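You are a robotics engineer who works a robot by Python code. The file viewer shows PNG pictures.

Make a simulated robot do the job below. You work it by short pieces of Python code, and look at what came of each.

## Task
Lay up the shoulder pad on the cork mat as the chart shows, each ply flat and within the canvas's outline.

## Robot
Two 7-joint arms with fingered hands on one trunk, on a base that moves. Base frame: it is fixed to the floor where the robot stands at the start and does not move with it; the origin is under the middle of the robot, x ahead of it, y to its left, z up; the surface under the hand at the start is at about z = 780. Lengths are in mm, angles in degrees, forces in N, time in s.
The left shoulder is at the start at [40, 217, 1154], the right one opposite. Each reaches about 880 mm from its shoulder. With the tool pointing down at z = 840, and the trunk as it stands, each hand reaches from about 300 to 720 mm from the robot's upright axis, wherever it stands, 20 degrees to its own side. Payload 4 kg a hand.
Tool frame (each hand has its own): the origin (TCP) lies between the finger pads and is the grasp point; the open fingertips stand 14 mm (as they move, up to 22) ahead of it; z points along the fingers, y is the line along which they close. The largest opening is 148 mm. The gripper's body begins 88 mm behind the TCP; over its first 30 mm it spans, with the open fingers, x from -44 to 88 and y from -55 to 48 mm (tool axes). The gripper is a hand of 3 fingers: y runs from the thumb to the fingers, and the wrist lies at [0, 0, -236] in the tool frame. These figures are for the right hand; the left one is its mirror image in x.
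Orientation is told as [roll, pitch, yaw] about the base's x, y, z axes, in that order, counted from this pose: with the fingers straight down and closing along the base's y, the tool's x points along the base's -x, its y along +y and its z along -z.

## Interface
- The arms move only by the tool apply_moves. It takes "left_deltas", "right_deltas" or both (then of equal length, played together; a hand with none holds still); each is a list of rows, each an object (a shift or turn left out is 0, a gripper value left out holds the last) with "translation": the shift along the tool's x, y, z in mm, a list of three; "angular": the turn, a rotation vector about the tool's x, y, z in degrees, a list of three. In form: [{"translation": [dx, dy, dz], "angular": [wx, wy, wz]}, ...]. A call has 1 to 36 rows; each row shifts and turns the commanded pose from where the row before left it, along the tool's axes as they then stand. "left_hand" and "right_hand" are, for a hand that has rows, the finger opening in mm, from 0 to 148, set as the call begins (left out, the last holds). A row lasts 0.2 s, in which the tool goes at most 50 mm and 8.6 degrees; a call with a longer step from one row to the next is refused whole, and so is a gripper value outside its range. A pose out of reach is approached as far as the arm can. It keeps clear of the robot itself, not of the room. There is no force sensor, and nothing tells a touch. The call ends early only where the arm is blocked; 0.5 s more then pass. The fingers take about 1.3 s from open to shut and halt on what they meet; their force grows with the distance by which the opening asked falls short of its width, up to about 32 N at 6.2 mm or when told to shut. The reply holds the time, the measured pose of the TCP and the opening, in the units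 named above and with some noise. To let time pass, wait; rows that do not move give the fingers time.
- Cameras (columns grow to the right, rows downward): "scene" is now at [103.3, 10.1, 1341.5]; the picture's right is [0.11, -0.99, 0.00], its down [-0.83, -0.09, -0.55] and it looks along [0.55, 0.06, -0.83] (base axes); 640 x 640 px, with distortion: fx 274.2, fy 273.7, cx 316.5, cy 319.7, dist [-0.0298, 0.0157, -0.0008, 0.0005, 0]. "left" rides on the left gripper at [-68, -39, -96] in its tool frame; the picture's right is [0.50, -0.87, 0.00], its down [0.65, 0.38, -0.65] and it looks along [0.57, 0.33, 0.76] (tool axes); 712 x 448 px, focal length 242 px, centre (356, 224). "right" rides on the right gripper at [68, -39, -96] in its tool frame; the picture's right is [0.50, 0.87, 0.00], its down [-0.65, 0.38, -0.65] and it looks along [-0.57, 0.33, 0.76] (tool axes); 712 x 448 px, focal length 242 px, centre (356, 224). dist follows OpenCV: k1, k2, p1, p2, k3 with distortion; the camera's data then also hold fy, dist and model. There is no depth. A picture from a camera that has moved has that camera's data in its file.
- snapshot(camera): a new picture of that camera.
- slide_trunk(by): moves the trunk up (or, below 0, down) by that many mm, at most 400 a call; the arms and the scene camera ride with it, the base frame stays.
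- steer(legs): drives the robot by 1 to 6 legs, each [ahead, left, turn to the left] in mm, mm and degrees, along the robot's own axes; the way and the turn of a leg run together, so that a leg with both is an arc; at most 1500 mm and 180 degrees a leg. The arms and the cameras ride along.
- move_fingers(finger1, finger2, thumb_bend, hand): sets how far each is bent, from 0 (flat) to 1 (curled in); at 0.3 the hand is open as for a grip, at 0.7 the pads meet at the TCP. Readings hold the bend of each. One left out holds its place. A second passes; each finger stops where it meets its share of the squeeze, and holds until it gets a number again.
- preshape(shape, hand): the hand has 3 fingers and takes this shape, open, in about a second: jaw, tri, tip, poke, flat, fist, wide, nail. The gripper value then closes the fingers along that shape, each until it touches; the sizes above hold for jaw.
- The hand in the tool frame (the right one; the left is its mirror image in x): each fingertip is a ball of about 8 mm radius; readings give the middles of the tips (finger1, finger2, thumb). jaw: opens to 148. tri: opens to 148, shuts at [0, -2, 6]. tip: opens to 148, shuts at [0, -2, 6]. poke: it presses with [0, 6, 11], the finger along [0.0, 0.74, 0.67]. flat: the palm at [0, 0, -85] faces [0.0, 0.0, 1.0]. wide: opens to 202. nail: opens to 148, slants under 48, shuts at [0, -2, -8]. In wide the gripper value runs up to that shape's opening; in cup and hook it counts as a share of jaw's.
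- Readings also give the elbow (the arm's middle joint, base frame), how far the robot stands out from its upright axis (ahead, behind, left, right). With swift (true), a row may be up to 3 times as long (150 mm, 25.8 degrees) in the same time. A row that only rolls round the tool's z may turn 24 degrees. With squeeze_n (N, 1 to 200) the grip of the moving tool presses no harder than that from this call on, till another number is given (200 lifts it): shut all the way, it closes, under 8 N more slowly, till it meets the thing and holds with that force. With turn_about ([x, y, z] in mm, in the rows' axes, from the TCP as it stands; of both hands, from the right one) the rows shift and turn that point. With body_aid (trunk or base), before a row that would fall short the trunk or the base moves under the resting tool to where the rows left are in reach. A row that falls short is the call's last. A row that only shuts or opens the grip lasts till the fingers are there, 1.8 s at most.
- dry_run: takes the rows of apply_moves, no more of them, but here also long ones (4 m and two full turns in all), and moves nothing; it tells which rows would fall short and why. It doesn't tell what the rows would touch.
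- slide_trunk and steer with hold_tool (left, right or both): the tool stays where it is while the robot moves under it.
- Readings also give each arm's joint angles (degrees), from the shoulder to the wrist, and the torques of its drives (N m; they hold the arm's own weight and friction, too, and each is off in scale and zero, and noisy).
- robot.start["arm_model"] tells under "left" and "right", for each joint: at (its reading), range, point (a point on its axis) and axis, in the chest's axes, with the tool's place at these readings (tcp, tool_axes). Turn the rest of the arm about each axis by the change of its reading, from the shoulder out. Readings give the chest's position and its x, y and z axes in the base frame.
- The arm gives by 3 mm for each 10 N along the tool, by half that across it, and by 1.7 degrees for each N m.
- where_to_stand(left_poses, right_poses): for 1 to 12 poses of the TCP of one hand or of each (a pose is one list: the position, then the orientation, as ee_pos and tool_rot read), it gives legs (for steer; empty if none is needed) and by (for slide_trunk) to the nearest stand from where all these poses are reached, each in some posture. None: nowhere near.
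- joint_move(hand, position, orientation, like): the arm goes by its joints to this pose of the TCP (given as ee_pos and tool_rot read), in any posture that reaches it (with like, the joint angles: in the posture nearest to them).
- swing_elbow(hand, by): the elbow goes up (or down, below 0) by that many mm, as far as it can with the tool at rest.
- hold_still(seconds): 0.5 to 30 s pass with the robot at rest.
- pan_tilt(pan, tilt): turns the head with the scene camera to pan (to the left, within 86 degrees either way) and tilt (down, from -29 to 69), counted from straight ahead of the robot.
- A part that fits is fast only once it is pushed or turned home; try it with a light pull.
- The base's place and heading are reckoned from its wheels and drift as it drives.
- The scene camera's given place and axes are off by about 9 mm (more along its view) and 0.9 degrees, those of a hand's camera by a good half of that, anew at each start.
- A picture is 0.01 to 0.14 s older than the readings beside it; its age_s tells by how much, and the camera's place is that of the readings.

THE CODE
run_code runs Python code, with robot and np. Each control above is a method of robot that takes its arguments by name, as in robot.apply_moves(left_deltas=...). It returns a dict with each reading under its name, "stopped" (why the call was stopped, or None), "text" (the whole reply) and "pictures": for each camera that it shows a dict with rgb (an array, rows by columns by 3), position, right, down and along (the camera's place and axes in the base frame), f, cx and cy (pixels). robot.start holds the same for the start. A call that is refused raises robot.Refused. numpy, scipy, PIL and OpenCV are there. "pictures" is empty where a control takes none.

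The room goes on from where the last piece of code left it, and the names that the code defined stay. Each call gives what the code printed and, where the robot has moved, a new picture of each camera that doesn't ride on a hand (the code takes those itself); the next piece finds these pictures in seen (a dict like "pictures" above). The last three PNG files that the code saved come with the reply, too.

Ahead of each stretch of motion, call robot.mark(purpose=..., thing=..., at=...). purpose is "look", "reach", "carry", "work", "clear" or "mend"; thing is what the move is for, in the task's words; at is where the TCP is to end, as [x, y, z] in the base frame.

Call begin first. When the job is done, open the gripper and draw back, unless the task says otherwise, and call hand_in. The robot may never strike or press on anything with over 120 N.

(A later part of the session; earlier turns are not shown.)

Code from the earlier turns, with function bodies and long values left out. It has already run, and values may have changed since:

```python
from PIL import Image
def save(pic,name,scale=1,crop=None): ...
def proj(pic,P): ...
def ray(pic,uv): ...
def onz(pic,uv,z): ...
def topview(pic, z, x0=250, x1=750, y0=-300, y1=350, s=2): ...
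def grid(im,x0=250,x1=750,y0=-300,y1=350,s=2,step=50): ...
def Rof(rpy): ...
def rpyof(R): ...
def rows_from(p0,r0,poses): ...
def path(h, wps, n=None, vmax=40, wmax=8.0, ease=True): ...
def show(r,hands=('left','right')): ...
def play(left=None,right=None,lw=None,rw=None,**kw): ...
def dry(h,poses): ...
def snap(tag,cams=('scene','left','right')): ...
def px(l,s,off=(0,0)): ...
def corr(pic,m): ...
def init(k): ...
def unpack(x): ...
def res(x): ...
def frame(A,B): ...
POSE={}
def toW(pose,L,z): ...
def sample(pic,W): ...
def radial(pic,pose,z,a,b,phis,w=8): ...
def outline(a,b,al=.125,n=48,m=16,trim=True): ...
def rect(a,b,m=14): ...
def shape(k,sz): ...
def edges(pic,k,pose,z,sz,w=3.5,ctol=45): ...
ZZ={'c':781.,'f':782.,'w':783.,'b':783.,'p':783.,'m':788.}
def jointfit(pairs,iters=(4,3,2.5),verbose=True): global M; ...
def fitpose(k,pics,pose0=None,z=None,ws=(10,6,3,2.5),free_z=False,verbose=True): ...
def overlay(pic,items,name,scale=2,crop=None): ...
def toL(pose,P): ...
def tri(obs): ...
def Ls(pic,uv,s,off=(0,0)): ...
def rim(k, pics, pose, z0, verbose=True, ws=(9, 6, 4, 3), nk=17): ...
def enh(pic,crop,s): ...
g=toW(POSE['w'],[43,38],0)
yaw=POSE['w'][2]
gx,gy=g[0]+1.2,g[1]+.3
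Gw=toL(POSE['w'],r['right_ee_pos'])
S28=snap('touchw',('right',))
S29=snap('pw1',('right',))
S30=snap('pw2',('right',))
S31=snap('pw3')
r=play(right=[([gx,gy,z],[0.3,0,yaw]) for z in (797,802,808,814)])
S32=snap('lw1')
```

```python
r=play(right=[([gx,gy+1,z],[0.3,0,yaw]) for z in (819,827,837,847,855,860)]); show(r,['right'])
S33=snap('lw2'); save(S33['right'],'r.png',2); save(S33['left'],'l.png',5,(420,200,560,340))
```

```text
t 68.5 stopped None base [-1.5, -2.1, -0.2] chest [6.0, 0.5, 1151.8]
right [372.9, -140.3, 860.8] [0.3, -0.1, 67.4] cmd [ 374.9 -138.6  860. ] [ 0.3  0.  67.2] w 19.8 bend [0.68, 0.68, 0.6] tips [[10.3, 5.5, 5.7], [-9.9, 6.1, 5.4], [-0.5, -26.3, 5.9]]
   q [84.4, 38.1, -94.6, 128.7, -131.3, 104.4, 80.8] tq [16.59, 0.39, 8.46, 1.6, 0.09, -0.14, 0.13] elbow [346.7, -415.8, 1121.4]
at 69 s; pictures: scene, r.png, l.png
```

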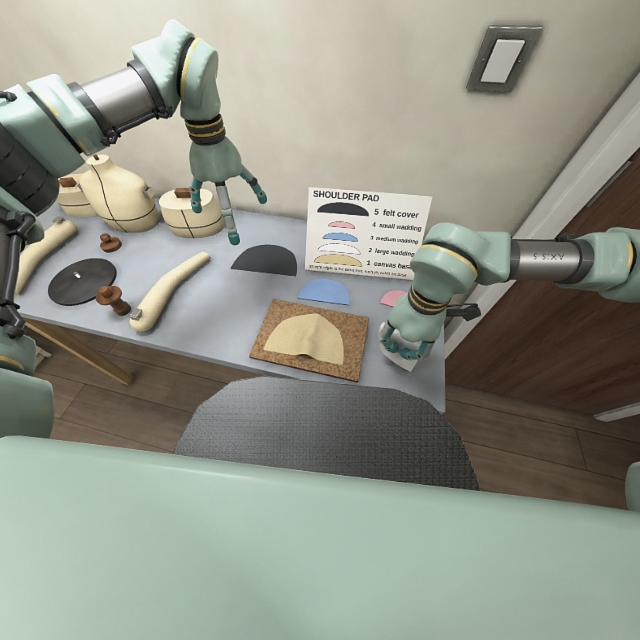

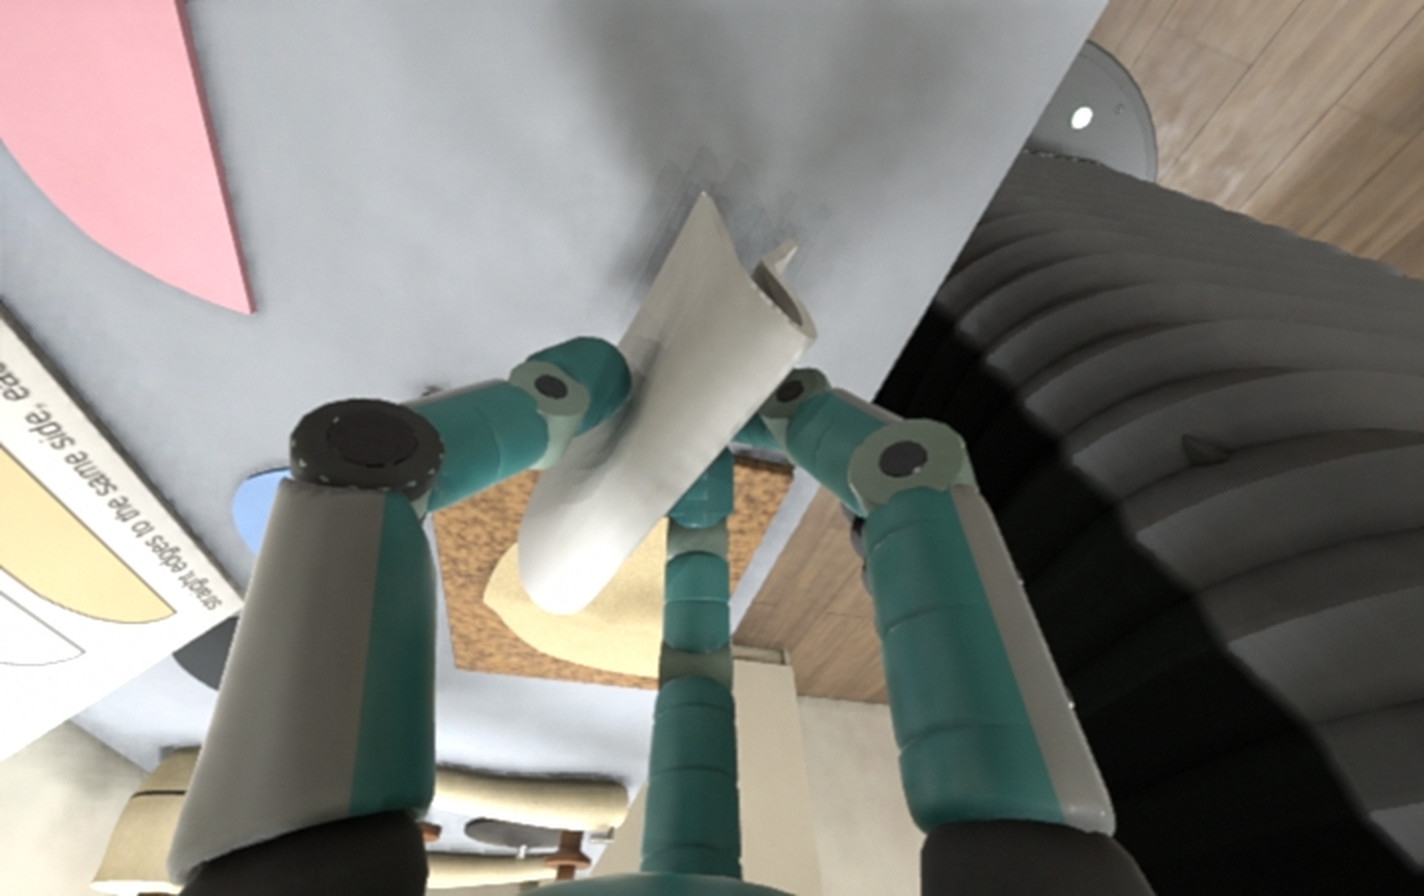

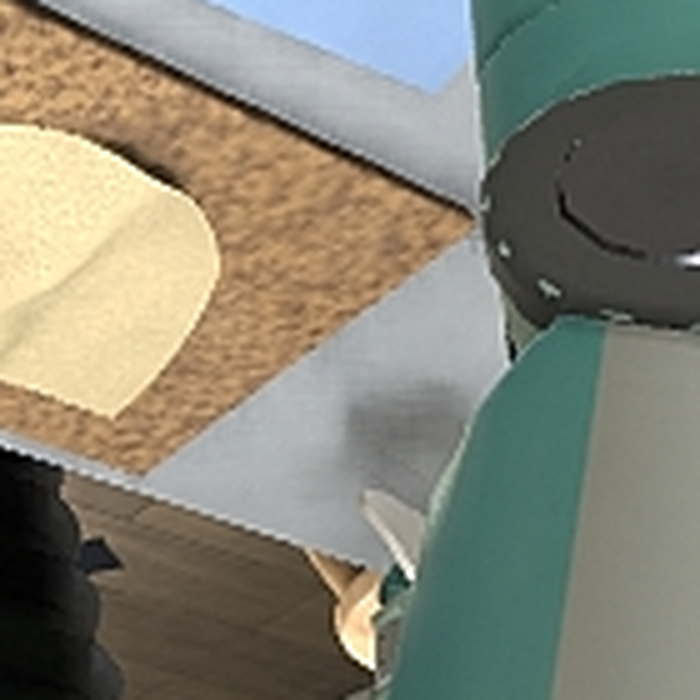

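```python
TW=np.r_[toW(POSE['c'],[6,0],0)[:2],POSE['c'][2]]
tw=toW(TW,Gw,0); tw0=toW(TW,Gw-[0,34],0); yw=TW[2]; print(TW,tw,tw0)
off=np.array([1.3,1.0,0])
Rp=path('right',[([385,-90,872],[0.3,0,47]),([402,10,876],[0.3,0,12]),(np.r_[tw0[:2],868]+off,[0.3,0,yw])],vmax=22,wmax=6.5)
dry('right',Rp+[(np.r_[tw[:2],803],[0.3,0,yw])])
robot.mark(purpose='carry',thing='large wadding',at=[tw[0],tw[1],808])
r=play(right=Rp); show(r,['right'])
S34=snap('cw1'); save(S34['right'],'r.png',2); save(S34['left'],'l.png',5,(330,170,530,330)); save(S34['scene'],'s.png',6,(230,250,390,390))
```

```text
[366.27  63.27  -5.81] [412.71  97.28   0.  ] [409.27  63.45   0.  ]
every row is in reach
right fingertips at the last pose, as now bent (base frame): [[403.0, 103.0, 798.0], [423.0, 101.0, 798.0], [409.0, 70.0, 798.0]]
t 71.5 stopped None base [-1.5, -2.1, -0.2] chest [5.9, 1.2, 1150.4]
right [409.4, 64.2, 868.2] [0.4, 0.1, -5.8] cmd [410.6  64.5 868. ] [ 0.3  0.  -5.8] w 19.8 bend [0.68, 0.68, 0.6] tips [[10.3, 5.5, 5.7], [-9.9, 6.1, 5.4], [-0.5, -26.3, 5.9]]
   q [76.7, 4.7, -82.6, 101.3, -144.1, 121.5, 148.9] tq [17.83, -0.92, 8.92, 2.65, -0.02, -0.29, 0.2] elbow [395.5, -215.2, 1071.6]
at 71 s; pictures: scene, r.png, l.png, s.png
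```

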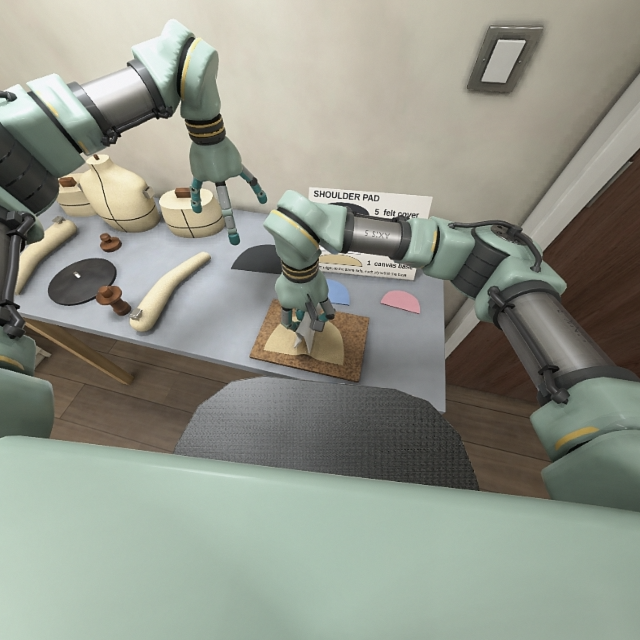

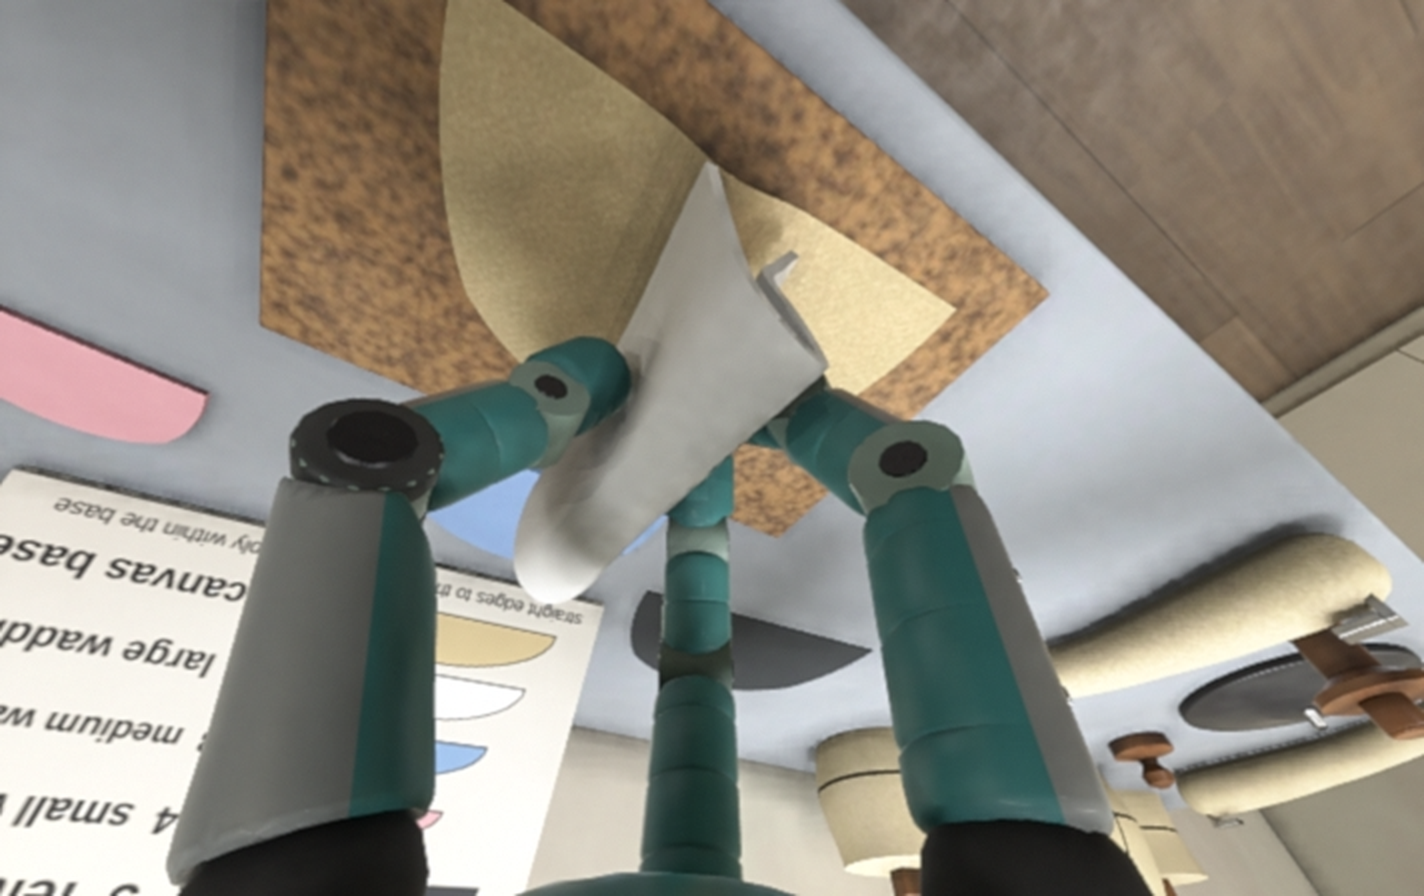

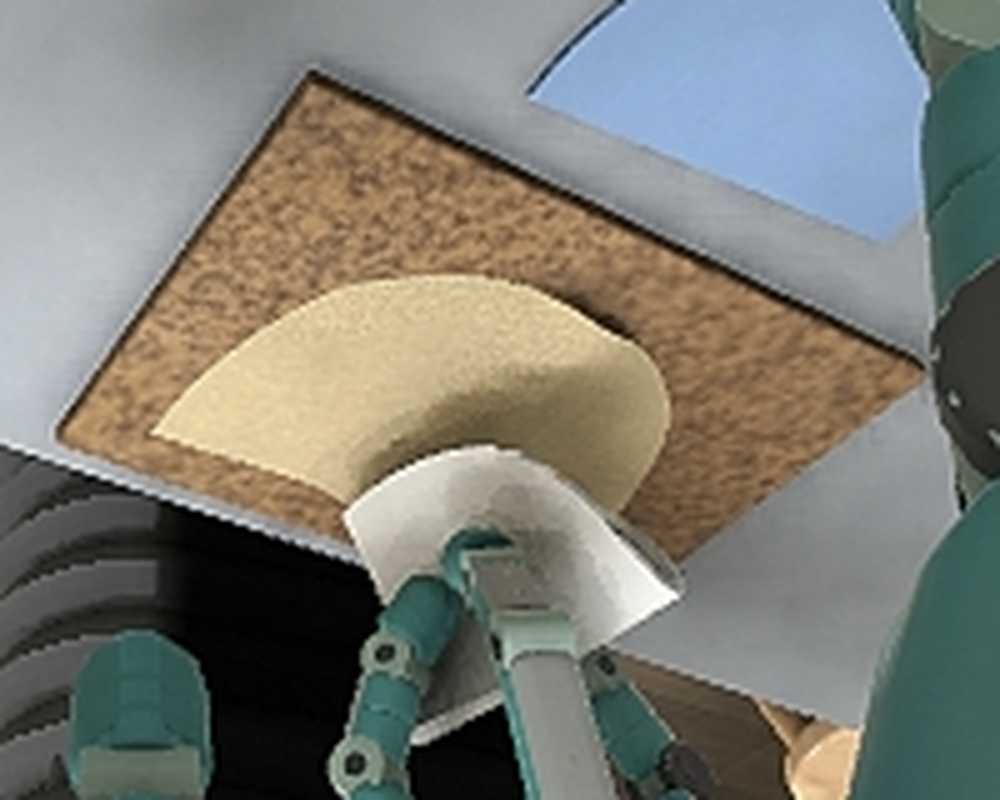

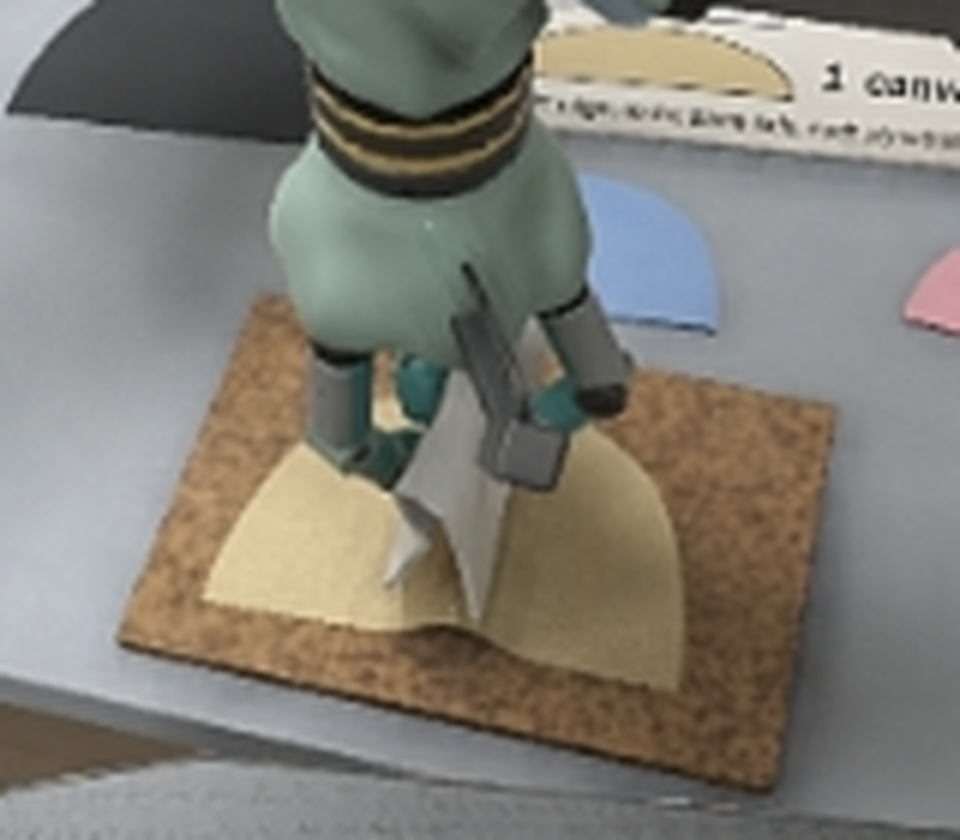

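```python
for nm,o in (('thumb tip',[Ls(S34['right'],(711,163),2),Ls(S34['scene'],(478,622),6,(230,250))]),
             ('finger tip',[Ls(S34['right'],(795,256),2),Ls(S34['scene'],(386,584),6,(230,250)),Ls(S34['left'],(345,514),5,(330,170))]),
             ('crest near',[Ls(S34['right'],(825,370),2),Ls(S34['scene'],(397,488),6,(230,250)),Ls(S34['left'],(418,741),5,(330,170))]),
             ('crest far',[Ls(S34['right'],(552,603),2),Ls(S34['left'],(682,595),5,(330,170))])):
    a=tri(o); print(nm,a,'canvas-local',toL(POSE['c'],a))
print('tcp',toL(POSE['c'],r['right_ee_pos']))
S35=snap('cw1b',('right',)); 
Image.fromarray(np.hstack([enh(S[ 'right'],(230,60,450,320),3) for S in (S33,S35)])).save('a.png')
```

```text
thumb tip [363.37  48.87 807.94] canvas-local [  4.58 -14.62]
finger tip [374.13  82.84 812.12] canvas-local [11.85 20.26]
crest near [369.14  71.12 892.4 ] canvas-local [8.06 8.1 ]
crest far [462.51  43.58 892.54] canvas-local [103.74  -9.85]
tcp [48.82  5.29]
at 71 s; pictures: a.png
```

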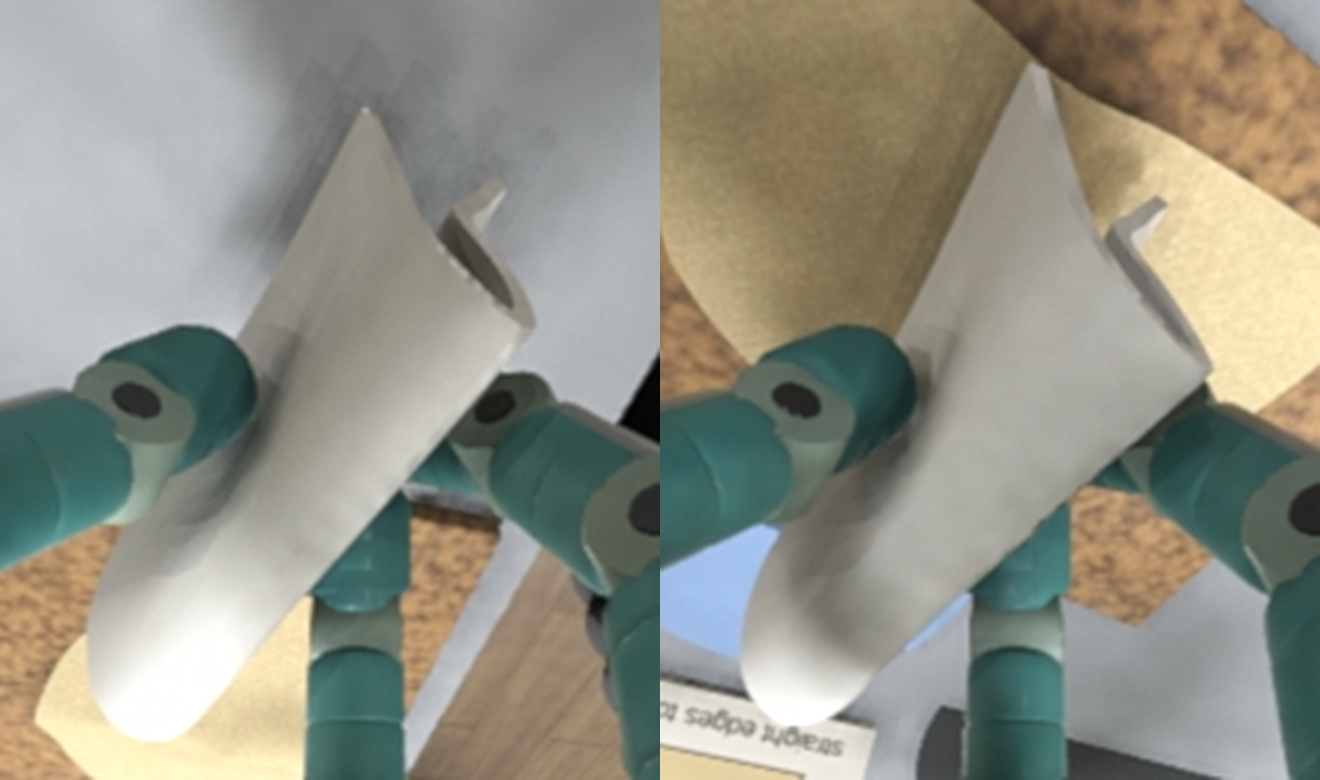

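```python
def wp(dy,z): return (np.r_[toW(TW,Gw+[0,dy],0)[:2],z]+off,[0.3,0,yw])
r=play(right=[wp(-34,863),wp(-34,856),wp(-34,849),wp(-34,842),wp(-33,836),wp(-32,831)]); show(r,['right'])
S36=snap('lw3'); save(S36['right'],'r.png',2); save(S36['left'],'l.png',5,(330,170,530,330)); save(S36['scene'],'s.png',6,(230,250,390,390))
```

```text
t 73.4 stopped None base [-1.5, -2.1, -0.2] chest [5.9, 1.3, 1150.4]
right [410.0, 66.8, 830.4] [0.4, 0.1, -5.8] cmd [410.8  66.4 831. ] [ 0.3  0.  -5.8] w 19.7 bend [0.68, 0.68, 0.6] tips [[10.3, 5.5, 5.7], [-9.9, 6.1, 5.4], [-0.5, -26.3, 5.9]]
   q [72.9, 4.5, -84.7, 99.5, -146.6, 118.1, 149.1] tq [18.06, -1.38, 8.56, 2.71, 0.06, -0.18, 0.18] elbow [391.7, -215.4, 1049.5]
at 73 s; pictures: scene, r.png, l.png, s.png
```

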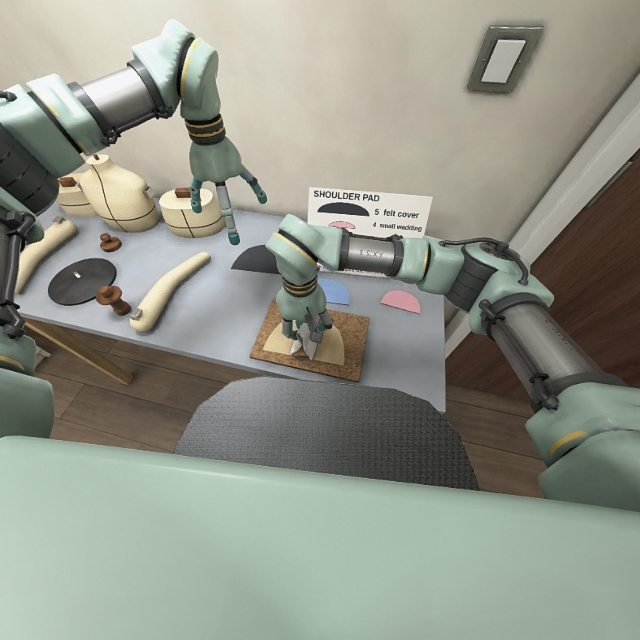

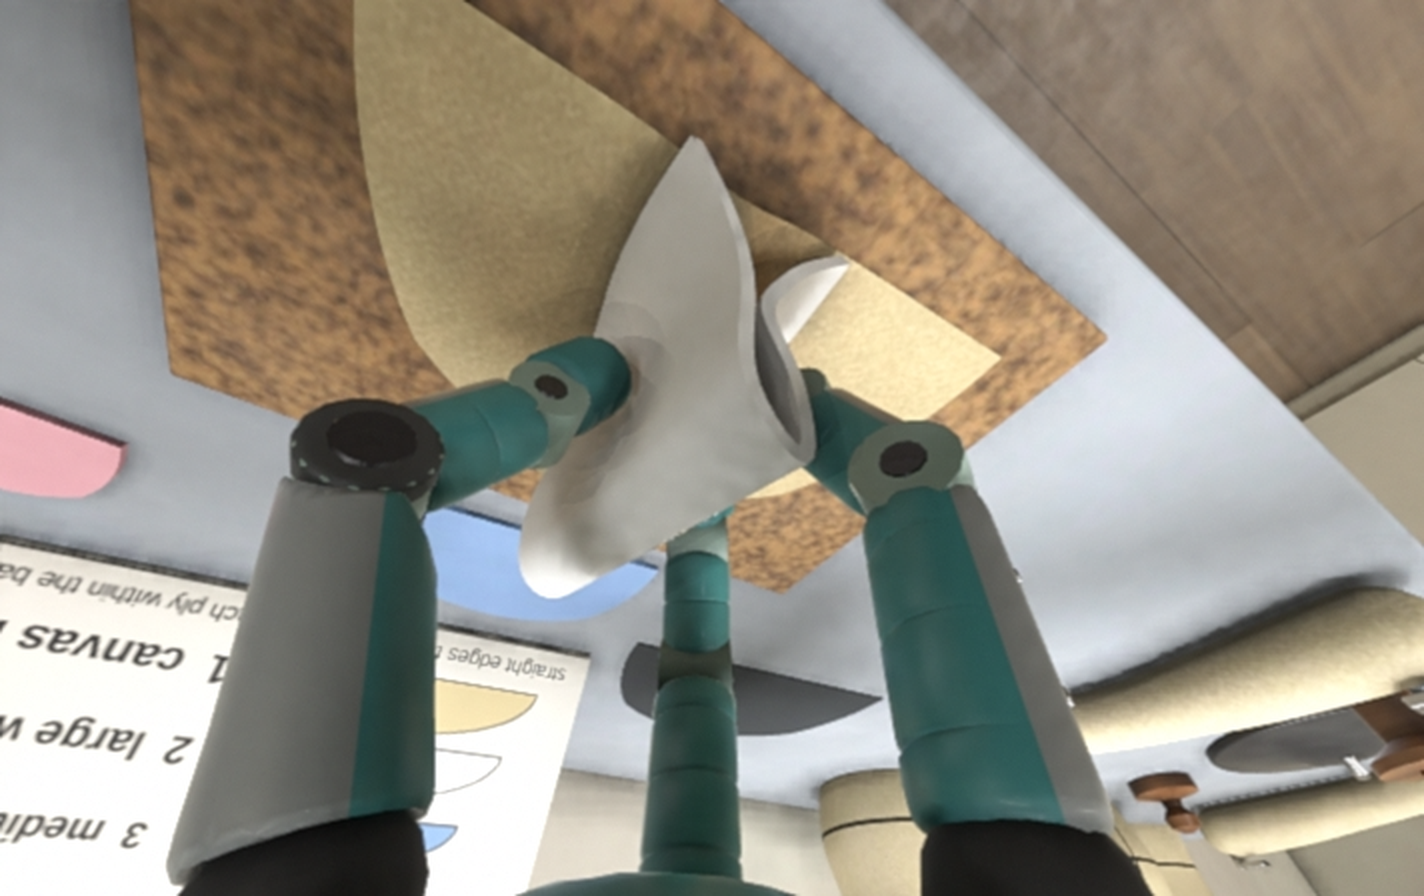

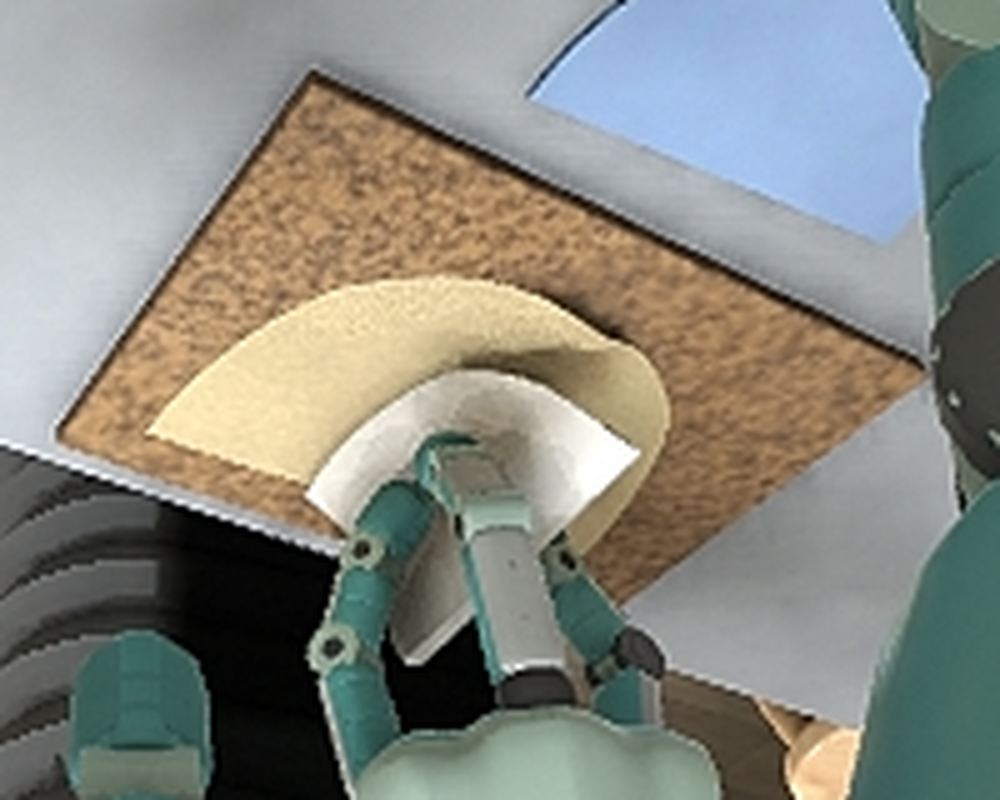

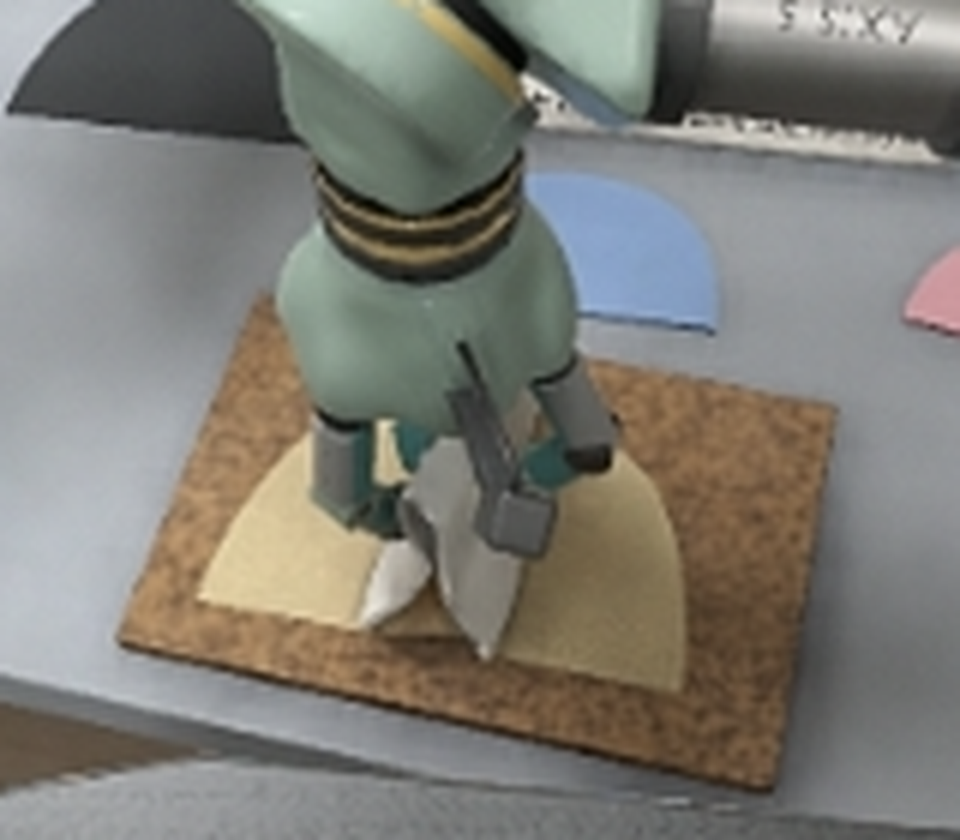

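```python
r=play(right=[wp(-32,826),wp(-31,821),wp(-28,817),wp(-21,815),wp(-12,815),wp(-4,814.5),wp(0,814)]); show(r,['right'])
S37=snap('lw4')
it=[('w',TW,795,(255,0,0)),('c',POSE['c'],792,(0,0,255))]
overlay(S37['right'],it,'r.png'); overlay(S37['left'],it,'l.png',5,(330,170,530,330)); overlay(S37['scene'],it,'s.png',6,(230,250,390,390))
```

```text
t 75.2 stopped None base [-1.5, -2.1, -0.2] chest [5.9, 1.5, 1150.4]
right [413.7, 98.2, 814.3] [0.4, 0.1, -5.8] cmd [414.   98.3 814. ] [ 0.3  0.  -5.8] w 19.7 bend [0.68, 0.68, 0.6] tips [[10.3, 5.5, 5.7], [-9.9, 6.1, 5.4], [-0.5, -26.3, 5.9]]
   q [71.5, -0.5, -85.6, 92.6, -147.5, 116.1, 148.5] tq [17.76, -2.62, 8.59, 2.55, 0.01, -0.31, 0.13] elbow [384.1, -183.1, 1038.8]
at 75 s; pictures: scene, r.png, l.png, s.png
```

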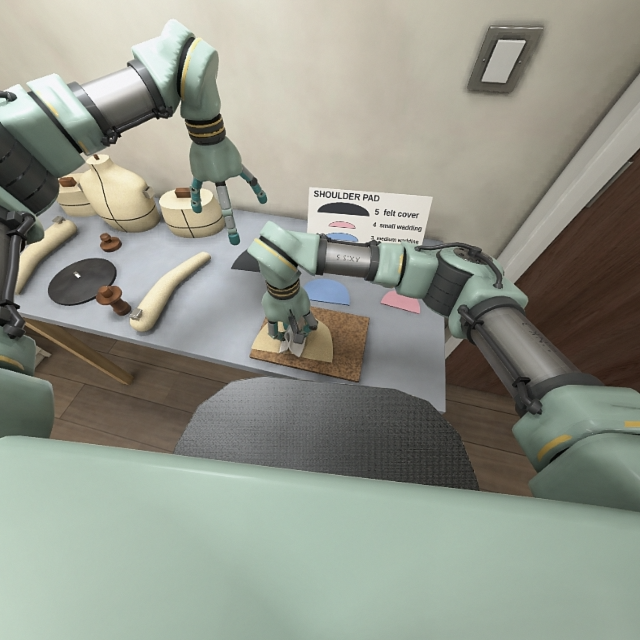

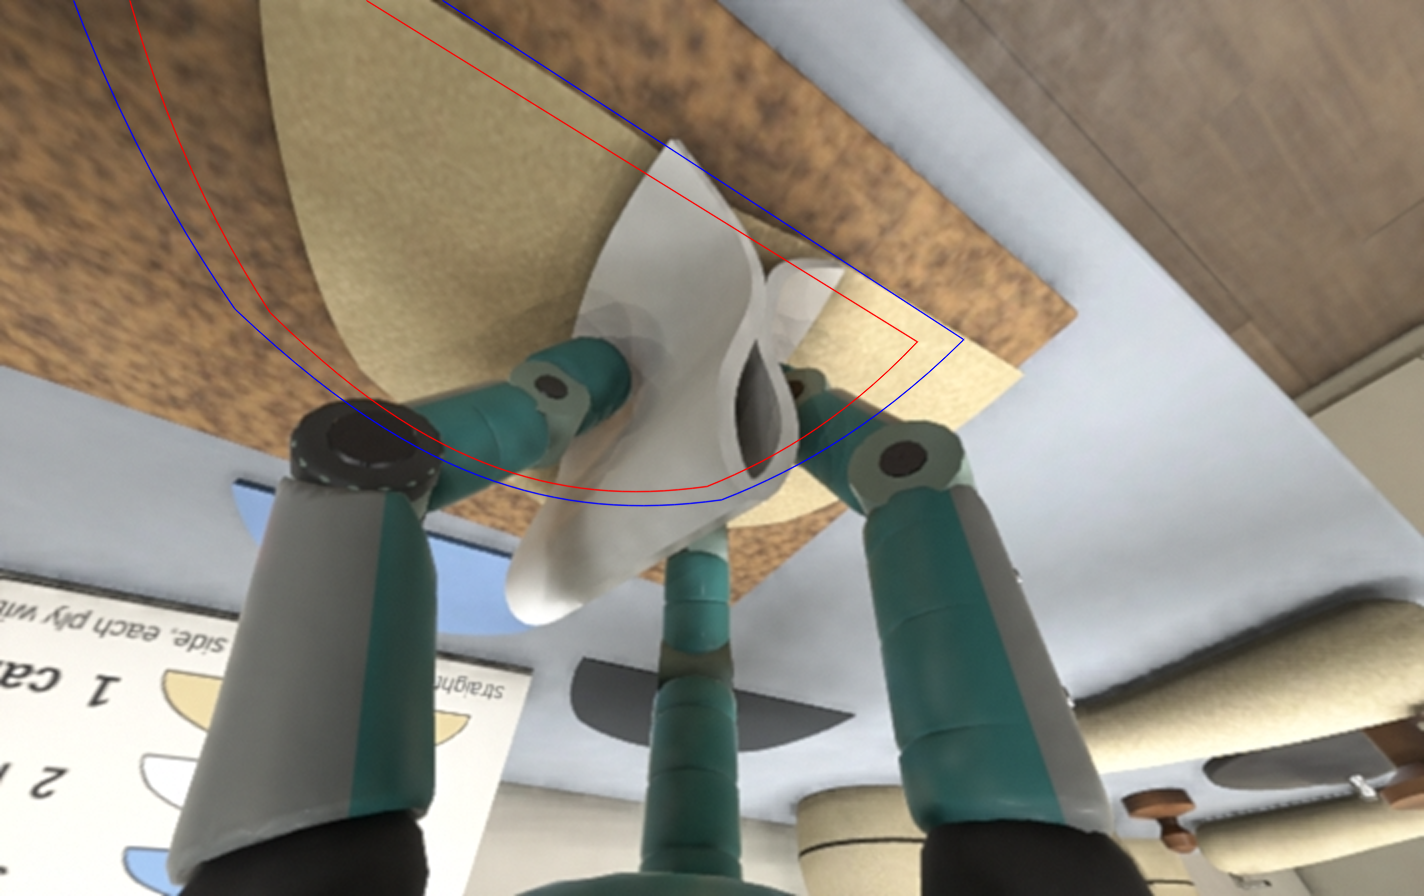

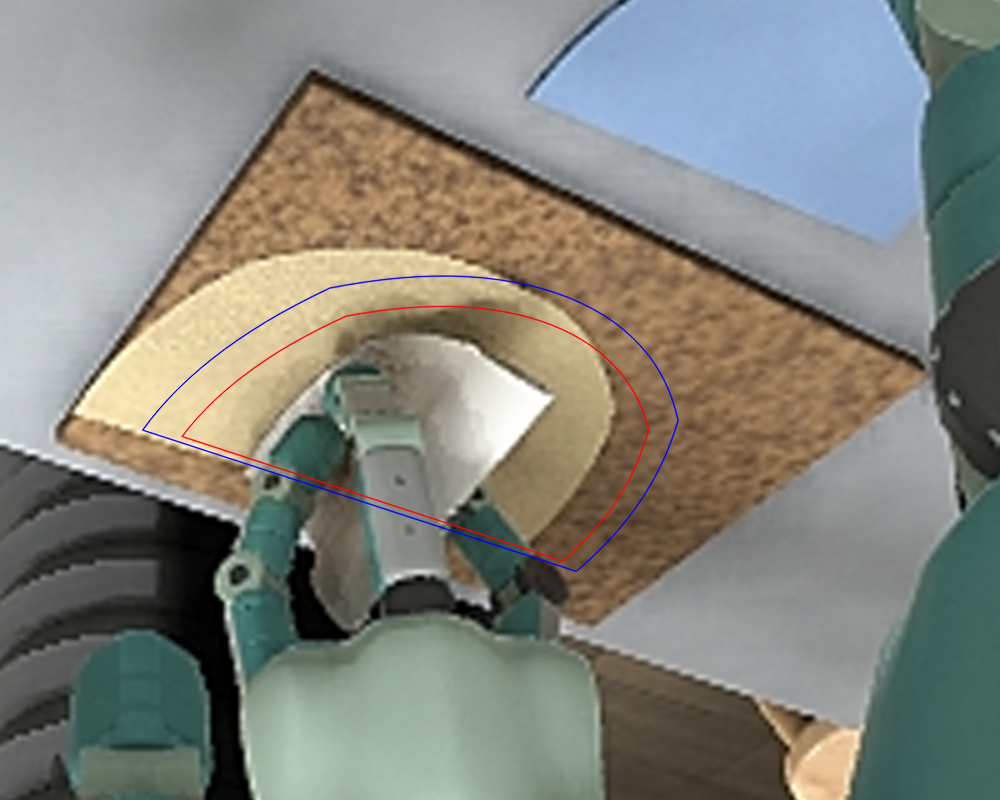

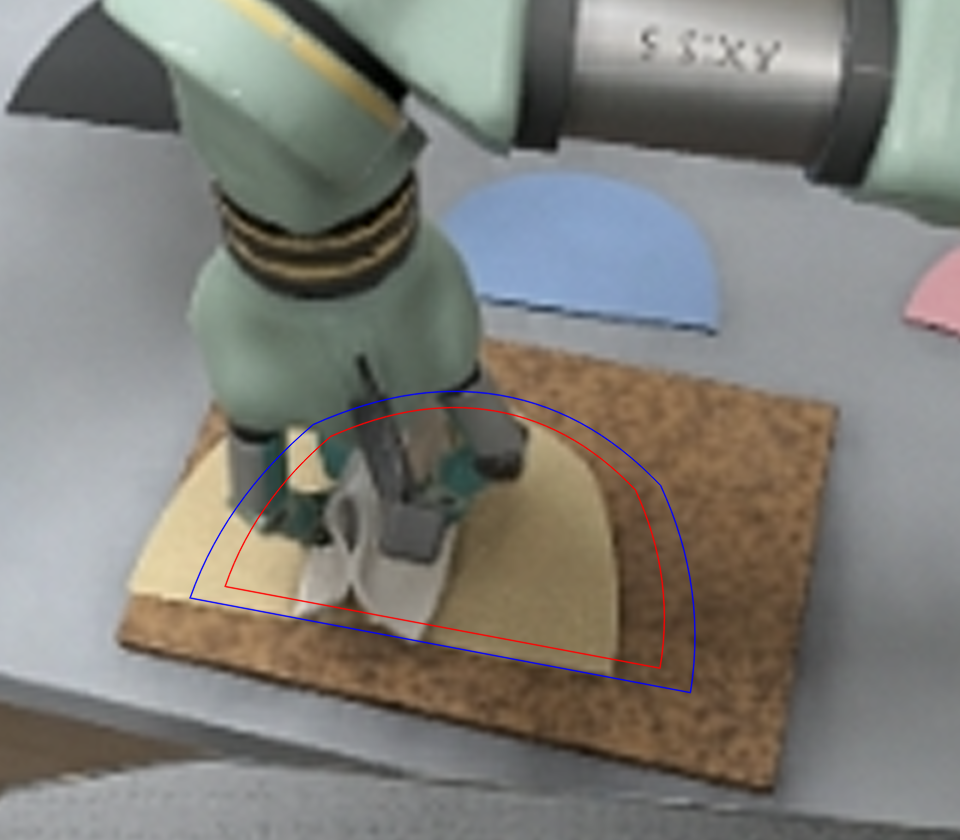

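```python
p1=toW(POSE['c'],[0,28],0)
pc2=fitpose('c',[S37['left'],S37['right'],S37['scene']],[p1[0],p1[1],-5],z=792,ws=(8,5,3,2.5))
for nm,o in (('thumb tip',[Ls(S37['right'],(674,140),2),Ls(S37['scene'],(417,642),6,(230,250))]),
             ('finger tip',[Ls(S37['right'],(843,268),2),Ls(S37['scene'],(295,616),6,(230,250)),Ls(S37['left'],(246,473),5,(330,170))]),
             ('crest near',[Ls(S37['right'],(770,492),2),Ls(S37['scene'],(342,482),6,(230,250)),Ls(S37['left'],(350,625),5,(330,170))]),
             ('crest far',[Ls(S37['right'],(535,622),2),Ls(S37['left'],(553,397),5,(330,170))])):
    a=tri(o); print(nm,a,'canvas-local',toL(pc2,a))
print('tcp',toL(pc2,r['right_ee_pos']),'canvas in mat',toL(POSE['m'],pc2))
Image.fromarray(enh(S37['right'],(240,50,450,320),4)).save('a.png')
Image.fromarray(enh(S37['scene'],(255,305,335,370),12)).save('b.png')
```

```text
c pose [363.01  89.81  -5.03] z 792 n [54, 23, 37] mad px 0.49 p90 1.24
thumb tip [359.21  71.1  794.29] canvas-local [ -2.14 -18.96]
finger tip [365.38 117.12 795.76] canvas-local [-0.03 27.42]
crest near [381.94  96.03 864.45] canvas-local [18.31  7.86]
crest far [473.02  75.07 840.2 ] canvas-local [110.88  -5.03]
tcp [49.76 12.81] canvas in mat [-60.16  32.32]
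at 75 s; pictures: a.png, b.png
```

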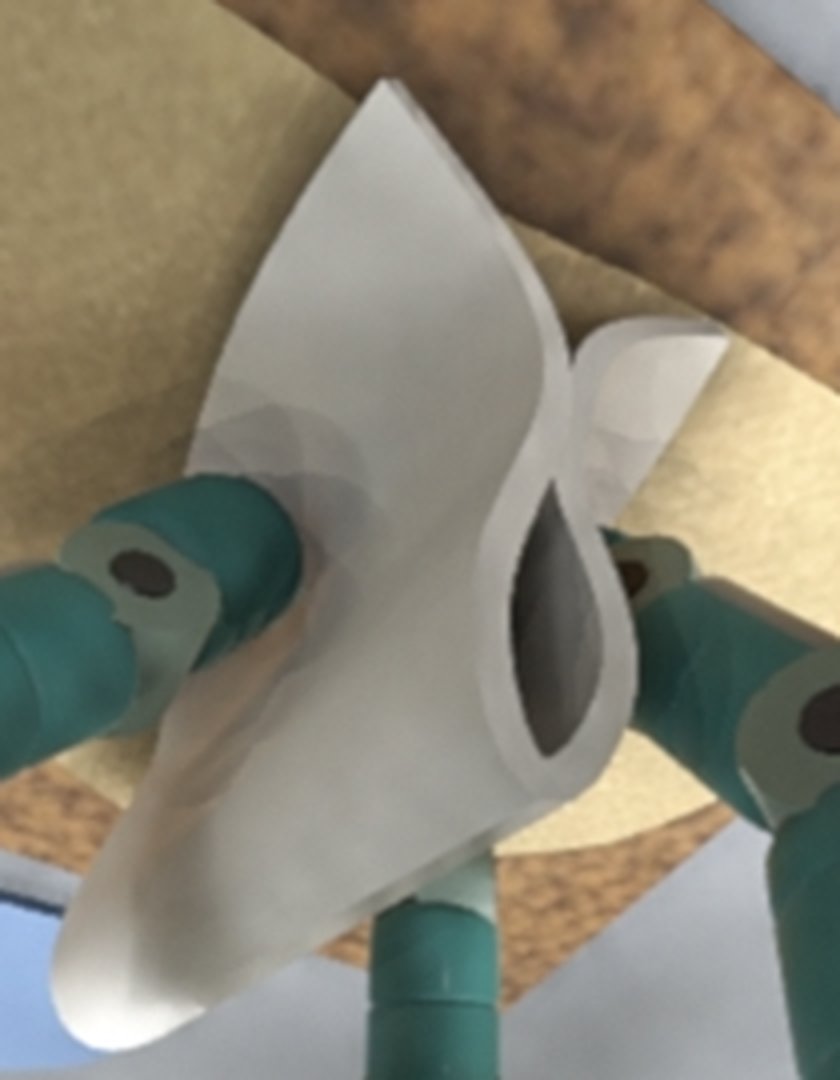

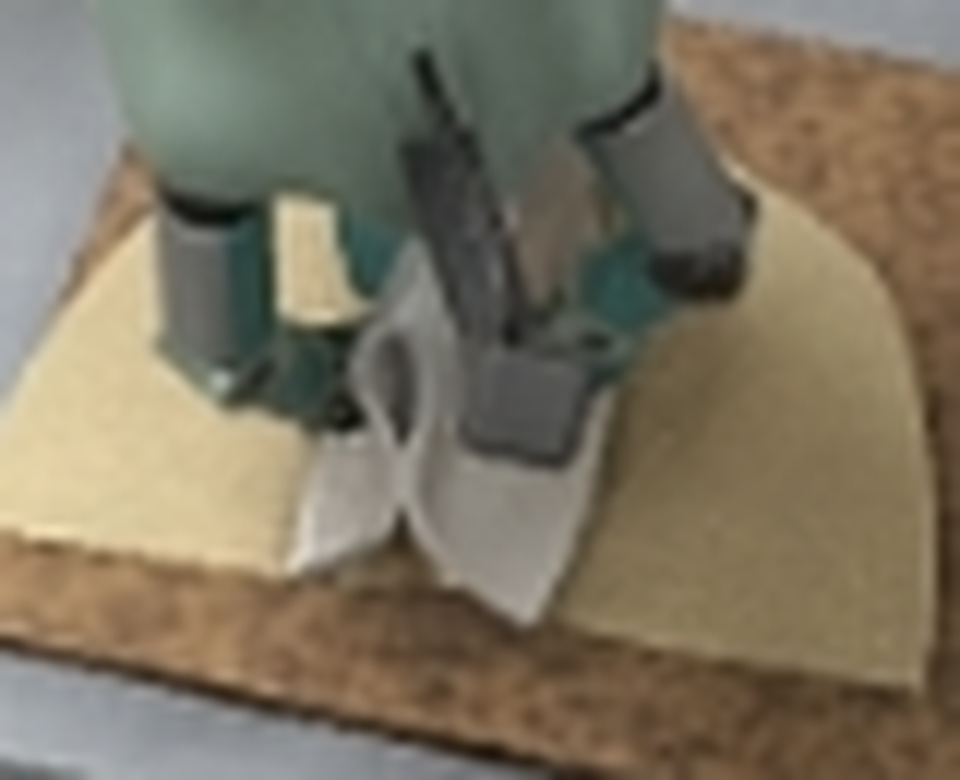

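```python
robot.mark(purpose='mend',thing='canvas base',at=[411,57,814])
r=play(right=[wp(d,814) for d in (-4,-12,-21,-30,-38,-42)]); show(r,['right'])
S38=snap('lw5')
pc3=fitpose('c',[S38['left'],S38['right'],S38['scene']],POSE['c'],z=792,ws=(14,8,5,3,2.5)); print('canvas in mat',toL(POSE['m'],pc3))
it=[('c',pc3,792,(0,0,255))]
overlay(S38['right'],it,'r.png'); overlay(S38['left'],it,'l.png',5,(330,170,530,330)); overlay(S38['scene'],it,'s.png',6,(230,250,390,390))
```

```text
t 76.8 stopped None base [-1.5, -2.1, -0.2] chest [5.9, 1.1, 1150.4]
right [410.4, 55.1, 815.3] [0.5, 0.0, -5.8] cmd [409.8  56.5 814. ] [ 0.3  0.  -5.8] w 19.7 bend [0.68, 0.68, 0.6] tips [[10.3, 5.5, 5.7], [-9.9, 6.1, 5.4], [-0.5, -26.3, 5.9]]
   q [71.2, 6.2, -85.6, 100.5, -147.5, 116.6, 149.4] tq [17.62, -1.34, 8.49, 2.75, 0.14, -0.12, 0.11] elbow [389.2, -224.9, 1038.5]
c pose [360.    52.54  -4.12] z 792 n [51, 23, 40] mad px 0.63 p90 1.83
canvas in mat [-58.05  -5.  ]
at 77 s; pictures: scene, r.png, l.png, s.png
```

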